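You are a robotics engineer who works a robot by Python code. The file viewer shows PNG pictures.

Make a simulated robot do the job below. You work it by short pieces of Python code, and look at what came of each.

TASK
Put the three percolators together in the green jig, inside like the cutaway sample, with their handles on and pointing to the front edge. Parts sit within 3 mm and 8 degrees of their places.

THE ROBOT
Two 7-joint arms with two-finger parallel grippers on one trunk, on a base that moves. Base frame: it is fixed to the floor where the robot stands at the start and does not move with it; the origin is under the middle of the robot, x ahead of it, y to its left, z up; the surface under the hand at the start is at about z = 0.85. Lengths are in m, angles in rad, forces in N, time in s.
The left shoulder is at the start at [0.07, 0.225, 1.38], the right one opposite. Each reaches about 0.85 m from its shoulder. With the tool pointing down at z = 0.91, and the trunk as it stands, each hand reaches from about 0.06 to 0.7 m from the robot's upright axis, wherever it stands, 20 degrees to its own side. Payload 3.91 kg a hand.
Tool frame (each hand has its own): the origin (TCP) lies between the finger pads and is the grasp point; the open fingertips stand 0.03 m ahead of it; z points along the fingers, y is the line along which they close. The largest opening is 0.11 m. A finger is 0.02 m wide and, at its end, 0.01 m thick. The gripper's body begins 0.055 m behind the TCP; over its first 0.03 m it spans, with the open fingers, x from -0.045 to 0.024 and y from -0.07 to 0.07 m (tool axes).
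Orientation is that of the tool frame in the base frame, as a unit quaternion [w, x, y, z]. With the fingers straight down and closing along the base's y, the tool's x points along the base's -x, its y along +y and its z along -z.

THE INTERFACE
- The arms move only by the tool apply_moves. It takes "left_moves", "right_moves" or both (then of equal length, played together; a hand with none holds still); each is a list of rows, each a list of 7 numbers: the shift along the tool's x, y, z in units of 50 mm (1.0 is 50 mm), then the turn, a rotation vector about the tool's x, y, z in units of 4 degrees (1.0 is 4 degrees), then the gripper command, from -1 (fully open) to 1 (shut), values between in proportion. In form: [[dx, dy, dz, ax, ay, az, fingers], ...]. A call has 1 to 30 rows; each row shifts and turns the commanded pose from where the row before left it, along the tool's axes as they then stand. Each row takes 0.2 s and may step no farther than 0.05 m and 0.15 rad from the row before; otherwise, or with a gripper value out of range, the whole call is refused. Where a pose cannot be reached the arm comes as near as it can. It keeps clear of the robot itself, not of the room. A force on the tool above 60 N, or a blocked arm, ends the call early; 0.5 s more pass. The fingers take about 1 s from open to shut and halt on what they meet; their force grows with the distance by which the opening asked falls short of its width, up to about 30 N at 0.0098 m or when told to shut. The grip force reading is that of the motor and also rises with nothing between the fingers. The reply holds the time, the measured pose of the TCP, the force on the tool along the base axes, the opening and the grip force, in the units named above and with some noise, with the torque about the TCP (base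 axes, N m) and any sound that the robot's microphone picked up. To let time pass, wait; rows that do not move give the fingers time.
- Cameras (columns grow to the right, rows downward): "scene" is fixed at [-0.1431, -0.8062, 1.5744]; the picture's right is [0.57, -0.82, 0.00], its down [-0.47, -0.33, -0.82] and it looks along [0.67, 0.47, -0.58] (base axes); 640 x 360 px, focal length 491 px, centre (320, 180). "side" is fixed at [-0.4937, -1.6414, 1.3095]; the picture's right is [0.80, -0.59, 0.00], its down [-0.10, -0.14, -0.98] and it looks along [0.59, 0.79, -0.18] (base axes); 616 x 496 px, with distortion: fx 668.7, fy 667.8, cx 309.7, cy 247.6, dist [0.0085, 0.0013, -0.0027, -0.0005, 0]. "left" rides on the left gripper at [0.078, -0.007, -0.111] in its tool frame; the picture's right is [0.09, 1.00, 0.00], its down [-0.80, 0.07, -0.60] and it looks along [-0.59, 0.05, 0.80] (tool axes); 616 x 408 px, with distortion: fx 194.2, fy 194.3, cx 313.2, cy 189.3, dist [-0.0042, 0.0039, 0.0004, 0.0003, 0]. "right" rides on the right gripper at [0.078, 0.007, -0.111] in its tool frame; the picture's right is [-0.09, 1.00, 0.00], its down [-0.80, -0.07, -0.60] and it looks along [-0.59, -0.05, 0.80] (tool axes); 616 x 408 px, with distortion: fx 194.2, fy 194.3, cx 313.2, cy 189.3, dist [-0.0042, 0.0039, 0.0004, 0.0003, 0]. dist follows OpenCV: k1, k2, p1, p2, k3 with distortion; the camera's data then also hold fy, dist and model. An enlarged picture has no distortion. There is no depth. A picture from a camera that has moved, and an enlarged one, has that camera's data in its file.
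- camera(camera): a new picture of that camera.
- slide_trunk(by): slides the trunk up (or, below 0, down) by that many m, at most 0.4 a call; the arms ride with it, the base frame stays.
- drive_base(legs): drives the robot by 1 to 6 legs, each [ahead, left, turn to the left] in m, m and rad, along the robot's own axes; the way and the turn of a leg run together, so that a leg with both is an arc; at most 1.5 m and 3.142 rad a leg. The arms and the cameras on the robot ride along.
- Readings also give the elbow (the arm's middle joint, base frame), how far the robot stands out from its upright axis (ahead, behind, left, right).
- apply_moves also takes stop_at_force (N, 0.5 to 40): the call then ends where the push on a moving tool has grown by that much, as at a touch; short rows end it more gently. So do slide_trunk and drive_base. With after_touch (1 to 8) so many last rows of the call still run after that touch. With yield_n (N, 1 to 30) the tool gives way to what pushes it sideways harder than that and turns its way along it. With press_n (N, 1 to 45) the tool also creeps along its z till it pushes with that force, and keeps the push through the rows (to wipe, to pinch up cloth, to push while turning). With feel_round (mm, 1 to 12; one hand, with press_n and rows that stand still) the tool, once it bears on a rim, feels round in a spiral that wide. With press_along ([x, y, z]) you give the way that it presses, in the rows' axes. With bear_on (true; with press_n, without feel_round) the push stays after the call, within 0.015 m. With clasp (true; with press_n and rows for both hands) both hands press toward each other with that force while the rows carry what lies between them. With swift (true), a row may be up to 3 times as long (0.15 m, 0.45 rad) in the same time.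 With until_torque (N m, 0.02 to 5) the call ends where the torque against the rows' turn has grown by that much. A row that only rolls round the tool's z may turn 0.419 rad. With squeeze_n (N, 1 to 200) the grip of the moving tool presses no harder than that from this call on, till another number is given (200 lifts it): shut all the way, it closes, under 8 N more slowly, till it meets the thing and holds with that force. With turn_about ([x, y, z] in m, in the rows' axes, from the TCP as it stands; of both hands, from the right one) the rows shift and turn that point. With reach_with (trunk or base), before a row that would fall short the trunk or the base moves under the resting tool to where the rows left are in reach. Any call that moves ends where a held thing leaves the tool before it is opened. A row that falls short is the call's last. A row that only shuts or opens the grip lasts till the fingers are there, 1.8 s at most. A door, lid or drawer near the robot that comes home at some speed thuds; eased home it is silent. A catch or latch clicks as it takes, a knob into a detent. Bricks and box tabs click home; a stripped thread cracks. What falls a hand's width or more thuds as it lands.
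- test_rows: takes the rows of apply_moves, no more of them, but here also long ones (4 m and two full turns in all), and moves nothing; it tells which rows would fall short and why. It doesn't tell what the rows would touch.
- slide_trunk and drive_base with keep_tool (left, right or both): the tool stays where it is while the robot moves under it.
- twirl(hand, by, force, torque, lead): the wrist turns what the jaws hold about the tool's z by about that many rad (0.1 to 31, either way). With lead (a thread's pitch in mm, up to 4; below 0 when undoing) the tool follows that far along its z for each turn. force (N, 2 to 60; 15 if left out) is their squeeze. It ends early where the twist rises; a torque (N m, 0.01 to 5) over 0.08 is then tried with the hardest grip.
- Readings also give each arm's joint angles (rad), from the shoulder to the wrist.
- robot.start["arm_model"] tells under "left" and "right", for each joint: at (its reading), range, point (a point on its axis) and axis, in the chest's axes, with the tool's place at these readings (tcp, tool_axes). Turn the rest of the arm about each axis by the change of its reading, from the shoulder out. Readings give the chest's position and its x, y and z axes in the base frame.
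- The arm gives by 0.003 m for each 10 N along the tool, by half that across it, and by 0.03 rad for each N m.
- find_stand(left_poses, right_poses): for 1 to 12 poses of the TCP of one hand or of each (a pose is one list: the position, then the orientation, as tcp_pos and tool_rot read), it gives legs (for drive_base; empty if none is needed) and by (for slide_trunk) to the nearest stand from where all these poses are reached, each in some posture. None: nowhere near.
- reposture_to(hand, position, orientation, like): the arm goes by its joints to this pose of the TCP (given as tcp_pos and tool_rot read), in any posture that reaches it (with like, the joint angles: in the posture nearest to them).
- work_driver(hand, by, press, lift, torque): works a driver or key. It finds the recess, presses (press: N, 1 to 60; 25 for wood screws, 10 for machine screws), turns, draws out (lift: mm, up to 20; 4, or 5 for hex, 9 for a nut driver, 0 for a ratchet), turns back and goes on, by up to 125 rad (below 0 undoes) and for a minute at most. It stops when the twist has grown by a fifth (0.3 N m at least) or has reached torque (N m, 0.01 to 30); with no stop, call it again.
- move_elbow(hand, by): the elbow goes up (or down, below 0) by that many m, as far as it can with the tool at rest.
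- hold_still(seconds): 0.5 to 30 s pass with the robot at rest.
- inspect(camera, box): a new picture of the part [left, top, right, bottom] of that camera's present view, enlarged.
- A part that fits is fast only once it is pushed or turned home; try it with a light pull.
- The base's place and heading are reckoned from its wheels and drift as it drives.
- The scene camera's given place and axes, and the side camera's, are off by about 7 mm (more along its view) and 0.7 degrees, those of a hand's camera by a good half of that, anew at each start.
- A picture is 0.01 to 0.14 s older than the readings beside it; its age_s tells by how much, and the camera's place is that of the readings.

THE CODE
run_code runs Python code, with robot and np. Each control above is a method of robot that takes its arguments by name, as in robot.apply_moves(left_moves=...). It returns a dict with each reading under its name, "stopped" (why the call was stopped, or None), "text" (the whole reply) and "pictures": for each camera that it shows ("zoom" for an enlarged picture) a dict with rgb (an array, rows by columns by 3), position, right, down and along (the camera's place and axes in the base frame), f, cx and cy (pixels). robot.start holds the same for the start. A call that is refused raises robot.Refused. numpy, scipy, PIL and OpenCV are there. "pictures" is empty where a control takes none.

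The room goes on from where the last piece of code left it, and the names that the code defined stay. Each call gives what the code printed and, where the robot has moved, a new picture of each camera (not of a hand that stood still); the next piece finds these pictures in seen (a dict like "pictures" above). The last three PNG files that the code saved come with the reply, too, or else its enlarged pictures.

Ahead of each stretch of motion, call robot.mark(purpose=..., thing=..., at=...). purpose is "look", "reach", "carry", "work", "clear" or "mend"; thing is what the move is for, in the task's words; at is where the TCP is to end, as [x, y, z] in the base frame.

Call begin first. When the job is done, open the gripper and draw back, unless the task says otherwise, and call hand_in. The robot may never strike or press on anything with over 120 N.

Request:
begin()

```text
The code runs in /workdir/runs/start0.
clock: 0.0
left_tcp_pos: [0.3754, -0.016, 1.1554]
left_tool_rot: [-0.001, 0.001, 1.0, 0.001]
left_ft_force: [-0.4, 0.1, 0.5]
left_moment: [-0.02, 0.02, 0.02]
left_finger_gap: 0.1099
left_grasp_force: 0.2
left_joint angles: [1.951, 0.202, -1.803, 1.923, -1.297, 0.295, -2.993]
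left_elbow: [0.348, 0.2661, 1.4892]
right_tcp_pos: [0.4065, -0.3196, 1.1897]
right_tool_rot: [0.0, -0.001, 1.0, 0.001]
right_ft_force: [0.3, 0.0, 0.1]
right_moment: [-0.02, 0.01, -0.02]
right_finger_gap: 0.11
right_grasp_force: 0.0
right_joint angles: [-0.393, 2.246, 0.356, 2.115, -1.119, 0.452, 2.477]
right_elbow: [0.1629, -0.4544, 1.5504]
trunk travel left (down, up): [-0.875, 0.065]
robot x, y, heading: [-0.0005, -0.0025, 0.004]
stands out: [0.46, 0.265, 0.327, 0.538]
chest position: [0.0049, -0.0014, 1.3806]
chest axes: [[1.0, 0.0, -0.0037], [0.0, 1.0, 0.0015], [0.0037, -0.0015, 1.0]]
at 0 s; pictures: scene, right, left, side
```

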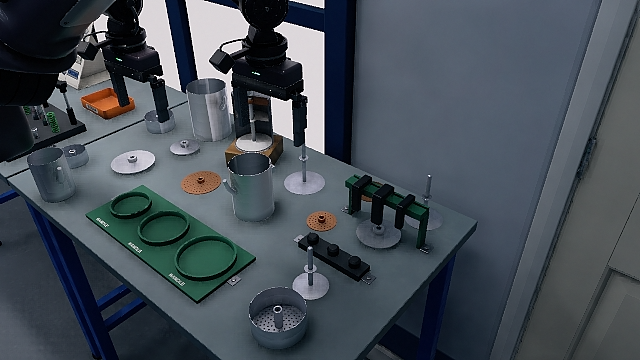

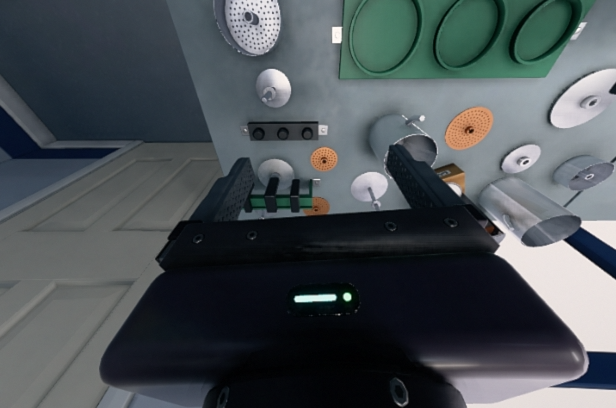

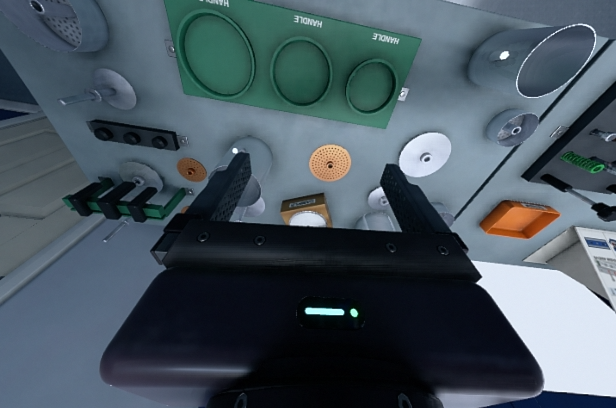

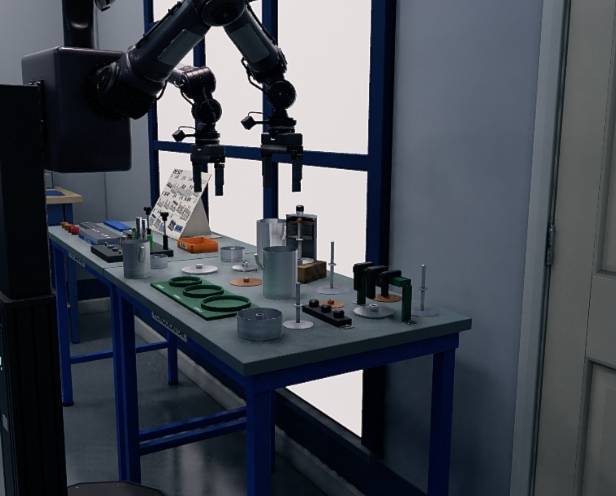

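```python
import numpy as np, cv2
from PIL import Image
print(robot.start.keys())
for k,v in robot.start['pictures'].items():
    print(k, {a:(b if a!='rgb' else b.shape) for a,b in v.items()})
print(robot.start['arm_model'])
def save(p,name):
    Image.fromarray(p['rgb']).save(name)
def insp(cam,box,name=None):
    r=robot.inspect(camera=cam,box=box)
    p=r['pictures']['zoom']
    if name: save(p,name)
    return p
z1=insp('scene',[180,60,340,180],'z1.png')
z2=insp('side',[250,190,350,300],'z2.png')
z3=insp('scene',[320,150,480,290],'z3.png')
print({a:(b if a!='rgb' else b.shape) for a,b in z1.items()})
```

```text
dict_keys(['stopped', 'text', 'clock', 'left_tcp_pos', 'left_tool_rot', 'left_ft_force', 'left_moment', 'left_finger_gap', 'left_grasp_force', 'left_joint angles', 'left_elbow', 'right_tcp_pos', 'right_tool_rot', 'right_ft_force', 'right_moment', 'right_finger_gap', 'right_grasp_force', 'right_joint angles', 'right_elbow', 'trunk travel left (down, up)', 'robot x, y, heading', 'stands out', 'chest position', 'chest axes', 'pictures', 'arm_model'])
scene {'position': array([-0.1431, -0.8062,  1.5744]), 'right': array([ 0.5713, -0.8207,  0.    ]), 'down': array([-0.4724, -0.3289, -0.8177]), 'along': array([ 0.6711,  0.4672, -0.5756]), 'f': 490.7, 'cx': 320.0, 'cy': 180.0, 'age_s': 0.092, 'rgb': (360, 640, 3)}
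right {'position': array([ 0.3299, -0.3135,  1.302 ]), 'right': array([ 8.730e-02,  9.962e-01, -6.000e-04]), 'down': array([ 0.8016, -0.0699,  0.5937]), 'along': array([ 0.5914, -0.0523, -0.8046]), 'f': 194.2, 'cx': 313.2, 'cy': 189.3, 'fy': 194.3, 'dist': array([-0.0042,  0.0039,  0.0004,  0.0003,  0.    ]), 'model': 'radial', 'age_s': 0.048, 'rgb': (408, 616, 3)}
left {'position': array([ 0.2971, -0.0254,  1.2663]), 'right': array([-0.0874,  0.9961,  0.0024]), 'down': array([0.8013, 0.069 , 0.5944]), 'along': array([ 0.5919,  0.0539, -0.8042]), 'f': 194.2, 'cx': 313.2, 'cy': 189.3, 'fy': 194.3, 'dist': array([-0.0042,  0.0039,  0.0004,  0.0003,  0.    ]), 'model': 'radial', 'age_s': 0.036, 'rgb': (408, 616, 3)}
side {'position': array([-0.4937, -1.6414,  1.3095]), 'right': array([ 0.8043, -0.5943,  0.    ]), 'down': array([-0.104 , -0.1408, -0.9846]), 'along': array([ 0.5851,  0.7918, -0.1751]), 'f': 668.7, 'cx': 309.7, 'cy': 247.6, 'fy': 667.8, 'dist': array([ 0.0085,  0.0013, -0.0027, -0.0005,  0.    ]), 'model': 'radial', 'age_s': 0.05, 'rgb': (496, 616, 3)}
{'left': {'at': [1.95163, 0.20298, -1.8031, 1.92405, -1.2973, 0.29444, -2.99411], 'range': [[-1.15192, 2.96706], [-0.40143, 2.56563], [-2.56563, 2.56563], [0.03491, 2.51327], [-1.46608, 1.46608], [-2.00713, 2.00713], [-3.00197, 3.00197]], 'point': [[0.0649, 0.1571, 0.0002], [0.0649, 0.2271, 0.0001], [0.1467, 0.2453, 0.0331], [0.3427, 0.2686, 0.1074], [0.3438, -0.009, 0.0402], [0.3658, -0.0124, -0.0315], [0.3661, -0.0125, -0.0865]], 'axis': [[0.0, -1.0, 0.0015], [-0.375, 0.0014, 0.927], [-0.908, -0.2022, -0.367], [0.3219, 0.2241, -0.9199], [-0.9447, 0.1401, -0.2965], [0.1471, 0.9891, -0.0011], [-0.0064, 0.0021, 1.0]], 'slides': [False, False, False, False, False, False, False], 'tcp': [0.367, -0.0128, -0.2215], 'tool_axes':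 [[-1.0, 0.0, -0.0064], [0.0001, 1.0, -0.0021], [0.0064, -0.0021, -1.0]]}, 'right': {'at': [-0.39218, 2.24659, 0.35587, 2.11464, -1.11893, 0.45256, 2.47662], 'range': [[-1.15192, 2.96706], [-0.40143, 2.56563], [-2.56563, 2.56563], [0.03491, 2.51327], [-1.46608, 1.46608], [-2.00713, 2.00713], [-3.00197, 3.00197]], 'point': [[0.0649, -0.1529, 0.0007], [0.0649, -0.2229, 0.0008], [0.0863, -0.2931, 0.053], [0.1554, -0.4524, 0.1727], [0.3713, -0.2954, 0.0707], [0.3975, -0.3158, 0.0034], [0.3978, -0.3159, -0.0516]], 'axis': [[0.0, -1.0, 0.0015], [-0.9255, 0.0006, 0.3788], [0.237, -0.7793, 0.5801], [-0.0453, 0.5876, 0.8079], [0.7049, -0.5542, 0.4426], [0.617, 0.7869, 0.0026], [0.0064, -0.0017, -1.0]], 'slides': [False, False, False, False, False, False, False], 'tcp': [0.3987, -0.3161, -0.1866], 'tool_axes': [[-1.0, 0.0, -0.0064], [0.0, 1.0, -0.0017], [0.0064, -0.0017, -1.0]]}}
{'position': array([-0.1431, -0.8062,  1.5744]), 'right': array([ 0.5713, -0.8207,  0.    ]), 'down': array([-0.4724, -0.3289, -0.8177]), 'along': array([ 0.6711,  0.4672, -0.5756]), 'f': 1472.1, 'cx': 500.0, 'cy': 360.0, 'age_s': 0.092, 'rgb': (360, 640, 3)}
at 0 s; pictures: z1.png, z2.png, z3.png
```

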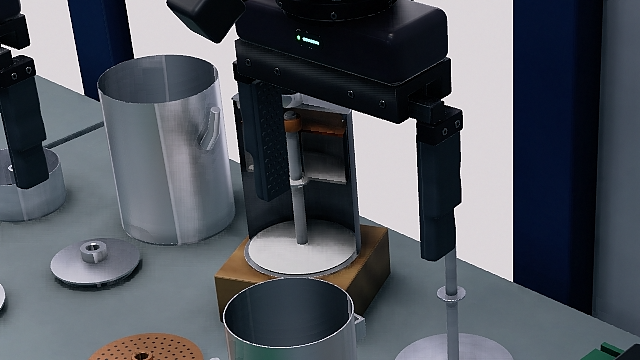

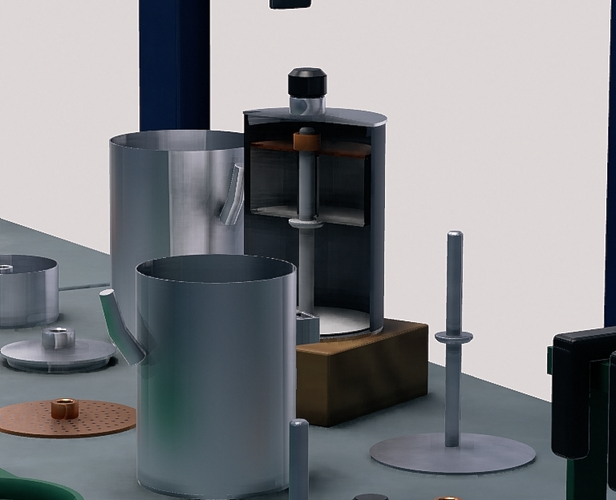

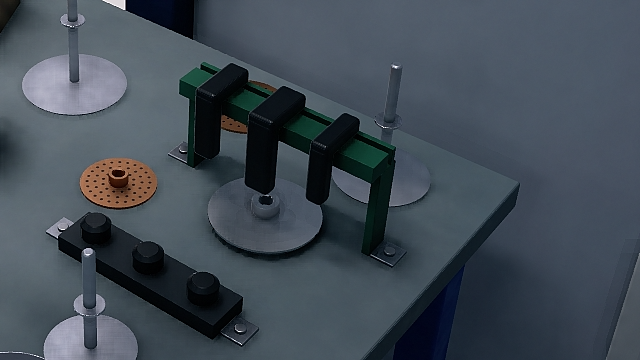

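```python
z1=insp('side',[275,198,335,278],'z1.png')
z2=insp('side',[340,250,440,330],'z2.png')
z3=insp('side',[230,270,360,350],'z3.png')
```

```text
at 0 s; pictures: z1.png, z2.png, z3.png
```

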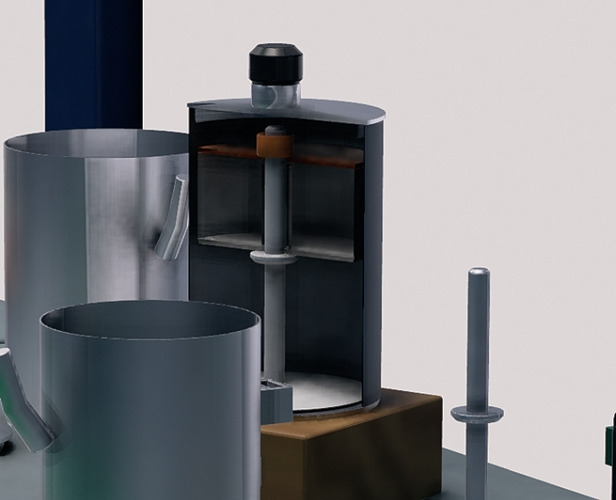

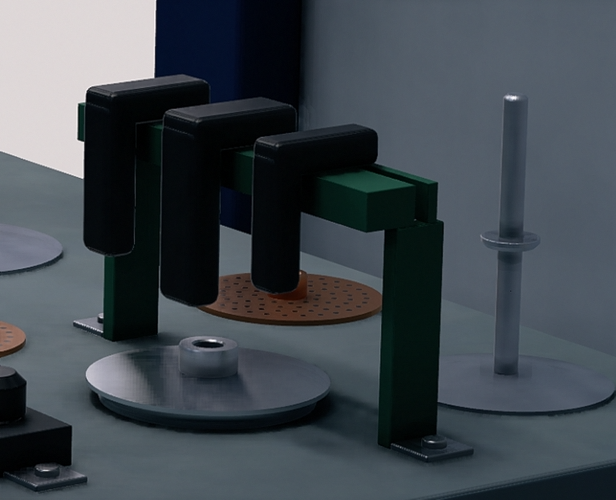

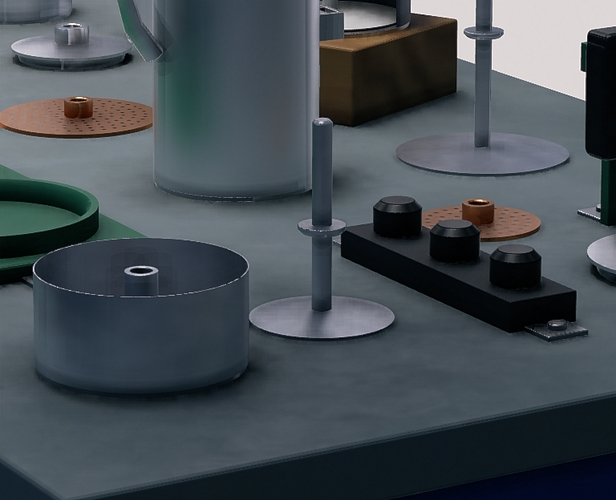

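```python
z1=insp('side',[110,220,270,320],'z1.png')
z2=insp('scene',[10,100,170,210],'z2.png')
z3=insp('scene',[130,70,290,230],'z3.png')
```

```text
at 0 s; pictures: z1.png, z2.png, z3.png
```

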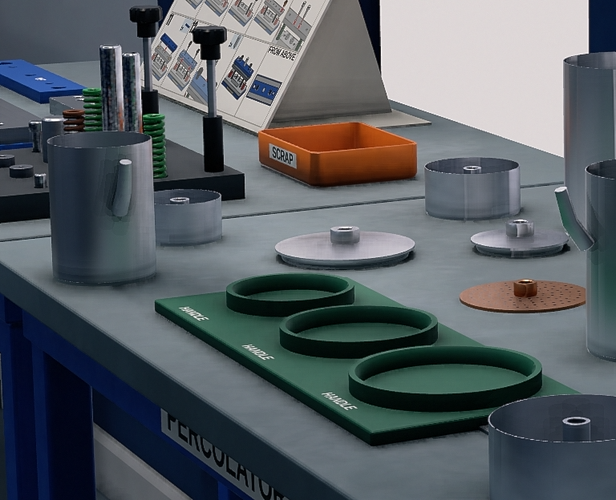

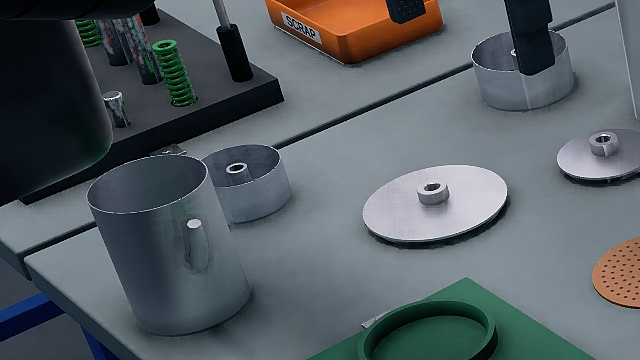

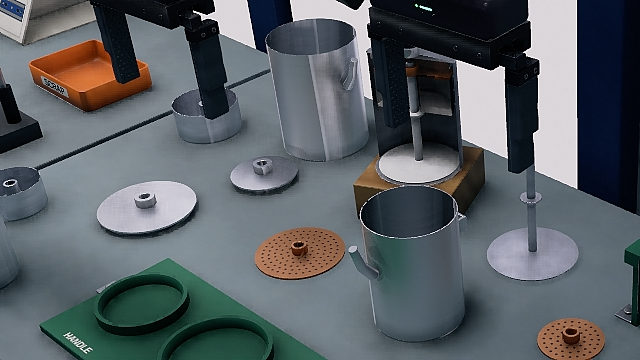

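```python
z1=insp('right',[200,0,380,120],'z1.png')
z2=insp('right',[220,110,400,230],'z2.png')
z3=insp('right',[360,90,616,260],'z3.png')
```

```text
at 0 s; pictures: z1.png, z2.png, z3.png
```

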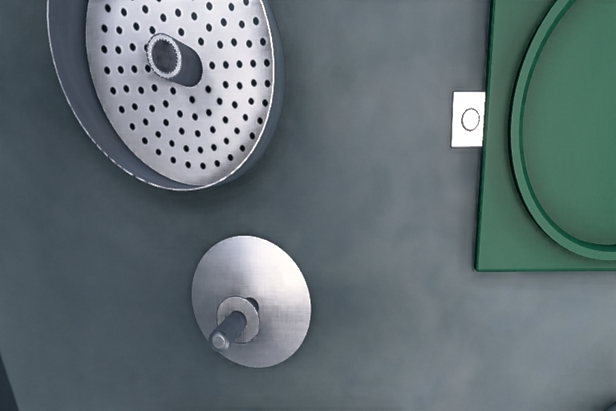

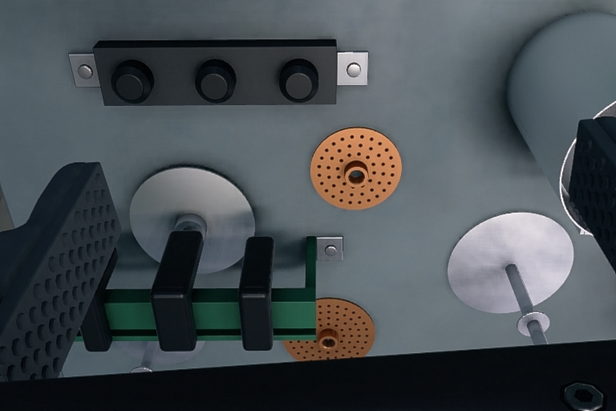

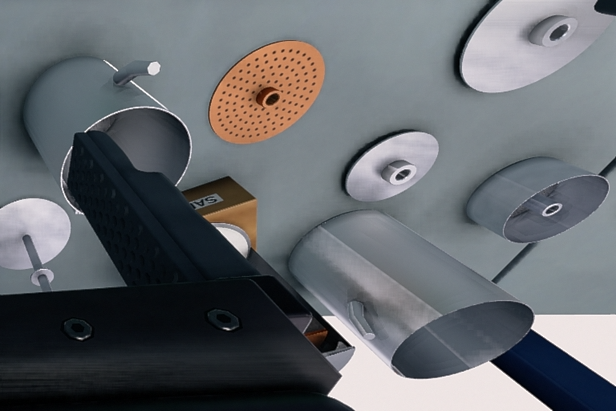

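```python
z1=insp('left',[420,0,616,160],'z1.png')
z2=insp('left',[210,120,460,240],'z2.png')
z3=insp('left',[40,100,240,250],'z3.png')
```

```text
at 0 s; pictures: z1.png, z2.png, z3.png
```

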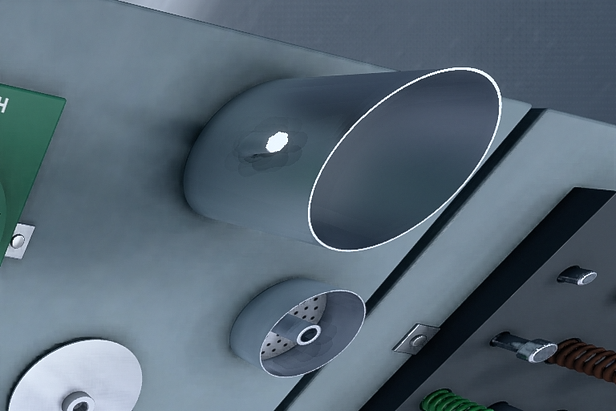

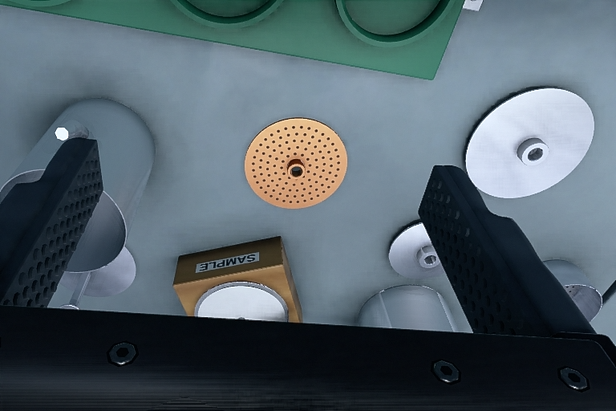

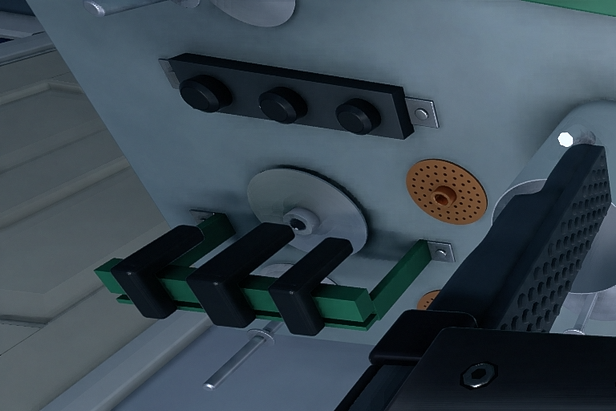

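```python
S=robot.start['pictures']
def camR(p): return np.array([p['right'],p['down'],p['along']],float)
def ray(p,u,v):
    fy=p.get('fy',p['f'])
    if 'dist' in p and p['dist'] is not None:
        K=np.array([[p['f'],0,p['cx']],[0,fy,p['cy']],[0,0,1]])
        x,y=cv2.undistortPoints(np.array([[[u,v]]],float),K,np.array(p['dist'],float))[0,0]
    else: x,y=(u-p['cx'])/p['f'],(v-p['cy'])/fy
    d=camR(p).T@np.array([x,y,1.]); return d/np.linalg.norm(d)
def bp(p,u,v,z):
    d=ray(p,u,v); o=np.array(p['position']); return o+d*(z-o[2])/d[2]
def tri(*obs):
    A=np.zeros((3,3));b=np.zeros(3)
    for p,u,v in obs:
        d=ray(p,u,v);M=np.eye(3)-np.outer(d,d);A+=M;b+=M@np.array(p['position'])
    X=np.linalg.solve(A,b)
    res=[np.linalg.norm(np.cross(X-np.array(p['position']),ray(p,u,v))) for p,u,v in obs]
    return X,np.round(np.array(res)*1000,1)
np.set_printoptions(precision=4,suppress=True,linewidth=150)
sc,sd,L,R=S['scene'],S['side'],S['left'],S['right']
print('spreadL',tri((sc,201,180),(L,330,163),(R,471,131),(sd,246,279)))
print('spreadS',tri((sc,321,218),(R,324,161),(L,190,171),(sd,331,301)))
print('lidL',tri((sc,133,156),(L,427,158),(R,591,103),(sd,199,264)))
print('stemS top',tri((sc,310,248),(R,264,100),(L,61,102),(sd,298,284)))
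print('stemM top',tri((sc,429,176),(L,105,241),(sd,423,266)))
for n,u,v,z in [('ringS',131,203,.865),('ringM',163,226,.865),('ringL',206,257,.865),('baskL',278,325,.85),('potM',254,209,.85),('potS',57,192,.85),('potL',213,132,.85),('lidM',378,232,.86),('stemL',304,182,.85),('stemS',311,286,.85),('baskS',75,160,.85),('baskM',160,126,.85),('lidS',185,147,.86),('knob',313,237,.885),('knob',333,248,.885),('knob',355,260,.885),('rack',351,215,.85),('rack',422,249,.85),('corner',478,221,.85),('corner',3,179,.85)]:
    print(n,bp(sc,u,v,z))
```

```text
spreadL (array([0.5147, 0.0308, 0.8643]), array([11.2,  3.5,  2.8,  8.1]))
spreadS (array([ 0.5679, -0.3063,  0.8595]), array([6.8, 0.6, 3.8, 5.9]))
lidL (array([0.4708, 0.2373, 0.882 ]), array([10.8,  4.5,  3.3, 11.6]))
stemS top (array([ 0.396 , -0.4021,  0.949 ]), array([5.6, 1. , 4.1, 6.9]))
stemM top (array([ 0.7145, -0.4919,  0.9663]), array([6.5, 3.7, 5.8]))
ringS [0.3525 0.0811 0.865 ]
ringM [ 0.3398 -0.046   0.865 ]
ringL [ 0.3248 -0.1952  0.865 ]
baskL [ 0.2847 -0.416   0.85  ]
potM [ 0.5144 -0.1582  0.85  ]
potS [0.2867 0.2872 0.85  ]
potL [0.7233 0.1853 0.85  ]
lidM [ 0.5997 -0.4445  0.86  ]
stemL [ 0.6709 -0.1898  0.85  ]
stemS [ 0.3948 -0.4102  0.85  ]
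baskS [0.3981 0.3832 0.85  ]
baskM [0.6577 0.3439 0.85  ]
lidS [0.6057 0.1751 0.86  ]
knob [ 0.482  -0.3531  0.885 ]
knob [ 0.4781 -0.406   0.885 ]
knob [ 0.4743 -0.4609  0.885 ]
rack [ 0.6265 -0.3584  0.85  ]
rack [ 0.6158 -0.5436  0.85  ]
corner [ 0.7744 -0.6088  0.85  ]
corner [0.2393 0.4535 0.85  ]
at 0 s; pictures: none, as the robot has not moved
```

```python
import time
t=time.time()
p=insp('scene',[100,160,207,220]); print(time.time()-t,{a:(b if a!='rgb' else b.shape) for a,b in p.items()})
p=insp('side',[100,160,203,243]); print(time.time()-t,{a:(b if a!='rgb' else b.shape) for a,b in p.items()})
p=insp('left',[100,100,203,168]); print(time.time()-t,{a:(b if a!='rgb' else b.shape) for a,b in p.items()})
p=insp('left',[200,100,303,168]); print(time.time()-t,{a:(b if a!='rgb' else b.shape) for a,b in p.items()})
import os; print(os.cpu_count()); print(os.listdir('.'))
```

```text
1.22953200340271 {'position': array([-0.1431, -0.8062,  1.5744]), 'right': array([ 0.5713, -0.8207,  0.    ]), 'down': array([-0.4724, -0.3289, -0.8177]), 'along': array([ 0.6711,  0.4672, -0.5756]), 'f': 2935.1, 'cx': 1315.9, 'cy': 120.2, 'age_s': 0.092, 'rgb': (360, 640, 3)}
2.673628330230713 {'position': array([-0.4937, -1.6414,  1.3095]), 'right': array([ 0.8043, -0.5943,  0.    ]), 'down': array([-0.104 , -0.1408, -0.9846]), 'along': array([ 0.5851,  0.7918, -0.1751]), 'f': 4004.2, 'cx': 1253.8, 'cy': 525.6, 'age_s': 0.05, 'rgb': (500, 616, 3)}
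4.022174119949341 {'position': array([ 0.2971, -0.0254,  1.2663]), 'right': array([-0.0874,  0.9961,  0.0024]), 'down': array([0.8013, 0.069 , 0.5944]), 'along': array([ 0.5919,  0.0539, -0.8042]), 'f': 1162.3, 'cx': 1276.7, 'cy': 537.0, 'age_s': 0.036, 'rgb': (411, 616, 3)}
5.590613126754761 {'position': array([ 0.2971, -0.0254,  1.2663]), 'right': array([-0.0874,  0.9961,  0.0024]), 'down': array([0.8013, 0.069 , 0.5944]), 'along': array([ 0.5919,  0.0539, -0.8042]), 'f': 1158.4, 'cx': 676.5, 'cy': 535.6, 'age_s': 0.036, 'rgb': (411, 616, 3)}
2
['now.json', '.link', '.new', '.mark', '.shown', 'z3.png', 'z1.png', 'printed.txt', 'pics', 'z2.png']
at 0 s; pictures: 018_zoom.png, 019_zoom.png, 020_zoom.png
```

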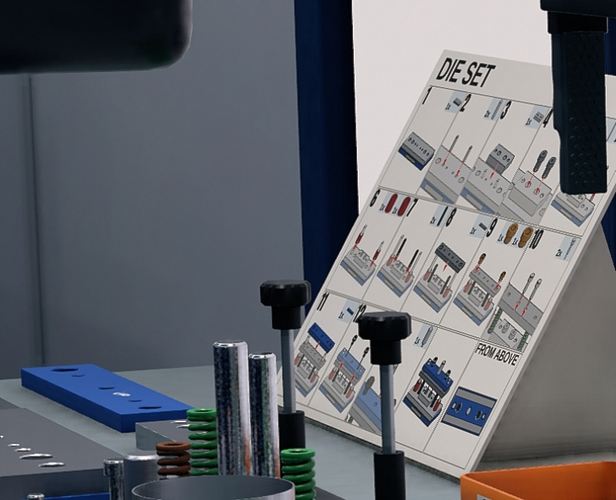

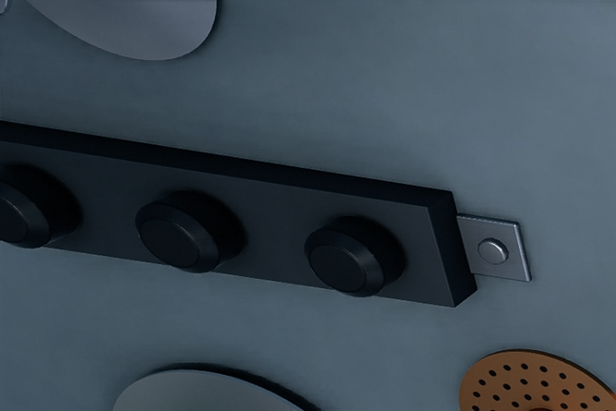

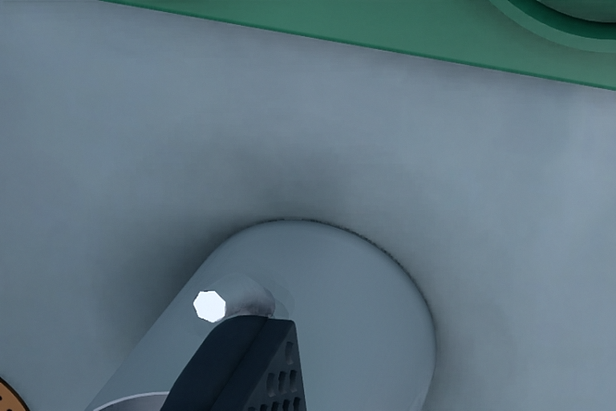

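```python
SZ={'scene':(640,360),'side':(616,496),'left':(616,408),'right':(616,408)}
BASE={k:dict(f=S[k]['f'],cx=S[k]['cx'],cy=S[k]['cy']) for k in S}
def mosaic(cam,box,k=5):
    W,H=SZ[cam]; tw,th=int(W/k),int(H/k)
    l,t,r,b=box
    nx=max(1,int(np.ceil((r-l-tw)/(tw-6)))+1); ny=max(1,int(np.ceil((b-t-th)/(th-6)))+1)
    xs=np.linspace(l,max(l,r-tw),nx); ys=np.linspace(t,max(t,b-th),ny)
    f=BASE[cam]['f']*k; cx=(BASE[cam]['cx']-l)*k; cy=(BASE[cam]['cy']-t)*k
    ow,oh=int((r-l)*k),int((b-t)*k)
    acc=np.zeros((oh,ow,3),np.float32); wt=np.zeros((oh,ow),np.float32)
    for y in ys:
        for x in xs:
            x0=int(min(round(x),W-tw)); y0=int(min(round(y),H-th))
            p=insp(cam,[x0,y0,x0+tw,y0+th])
            s=f/p['f']
            M=np.array([[s,0,cx-p['cx']*s],[0,s,cy-p['cy']*s]])
            h,w=p['rgb'].shape[:2]
            m=np.minimum.outer(np.minimum(np.arange(h)+1,h-np.arange(h)),np.minimum(np.arange(w)+1,w-np.arange(w))).astype(np.float32)**2
            im=cv2.warpAffine(p['rgb'],M,(ow,oh),flags=cv2.INTER_LINEAR,borderMode=cv2.BORDER_REPLICATE)
            mm=cv2.warpAffine(m,M,(ow,oh))
            acc+=im*mm[...,None]; wt+=mm
    q={a:p[a] for a in ('position','right','down','along')}
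    q.update(f=f,cx=cx,cy=cy,rgb=(acc/np.maximum(wt,1e-6)[...,None]).astype(np.uint8),cam=cam)
    return q
M0={}
M0['scene']=mosaic('scene',[0,65,490,360])
M0['side']=mosaic('side',[100,195,480,380])
save(M0['scene'],'m_scene.png'); save(M0['side'],'m_side.png')
```

```text
at 0 s; pictures: m_side.png
```

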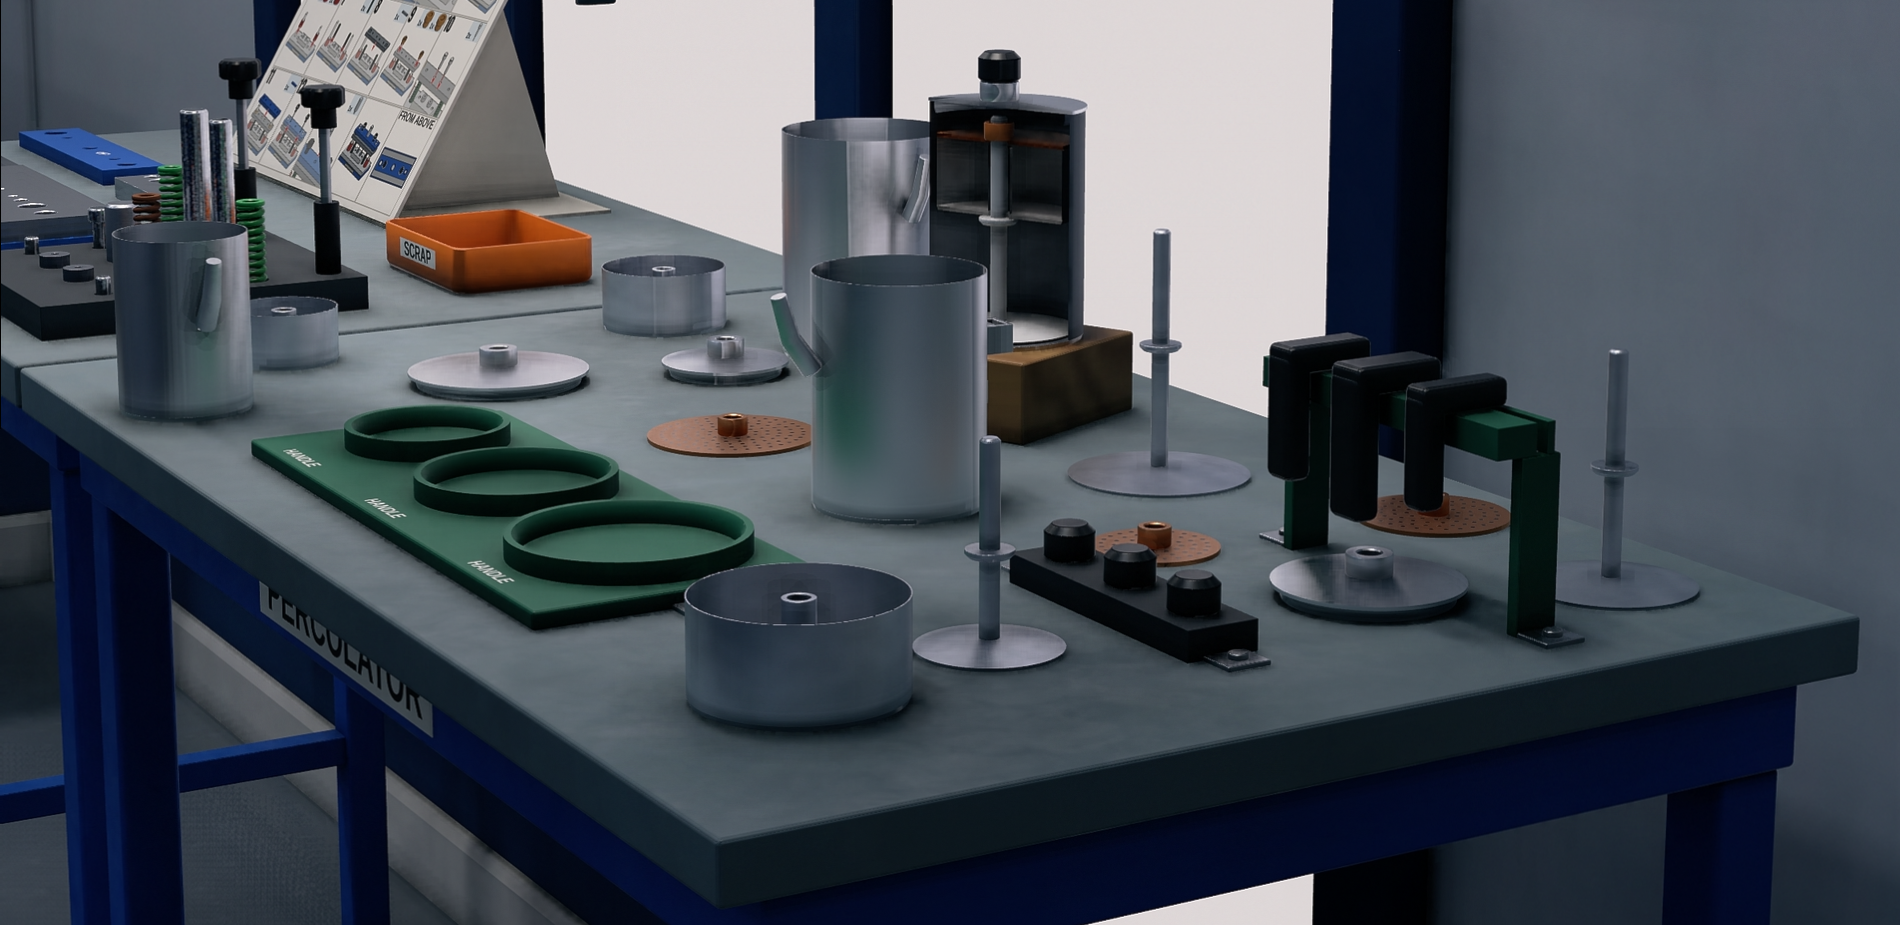

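```python
M0['left']=mosaic('left',[0,0,616,270],4)
M0['right']=mosaic('right',[190,0,616,260],4)
save(M0['left'],'m_left.png'); save(M0['right'],'m_right.png')
import pickle; pickle.dump(M0,open('M0.pkl','wb'))
```

```text
at 0 s; pictures: m_right.png
```

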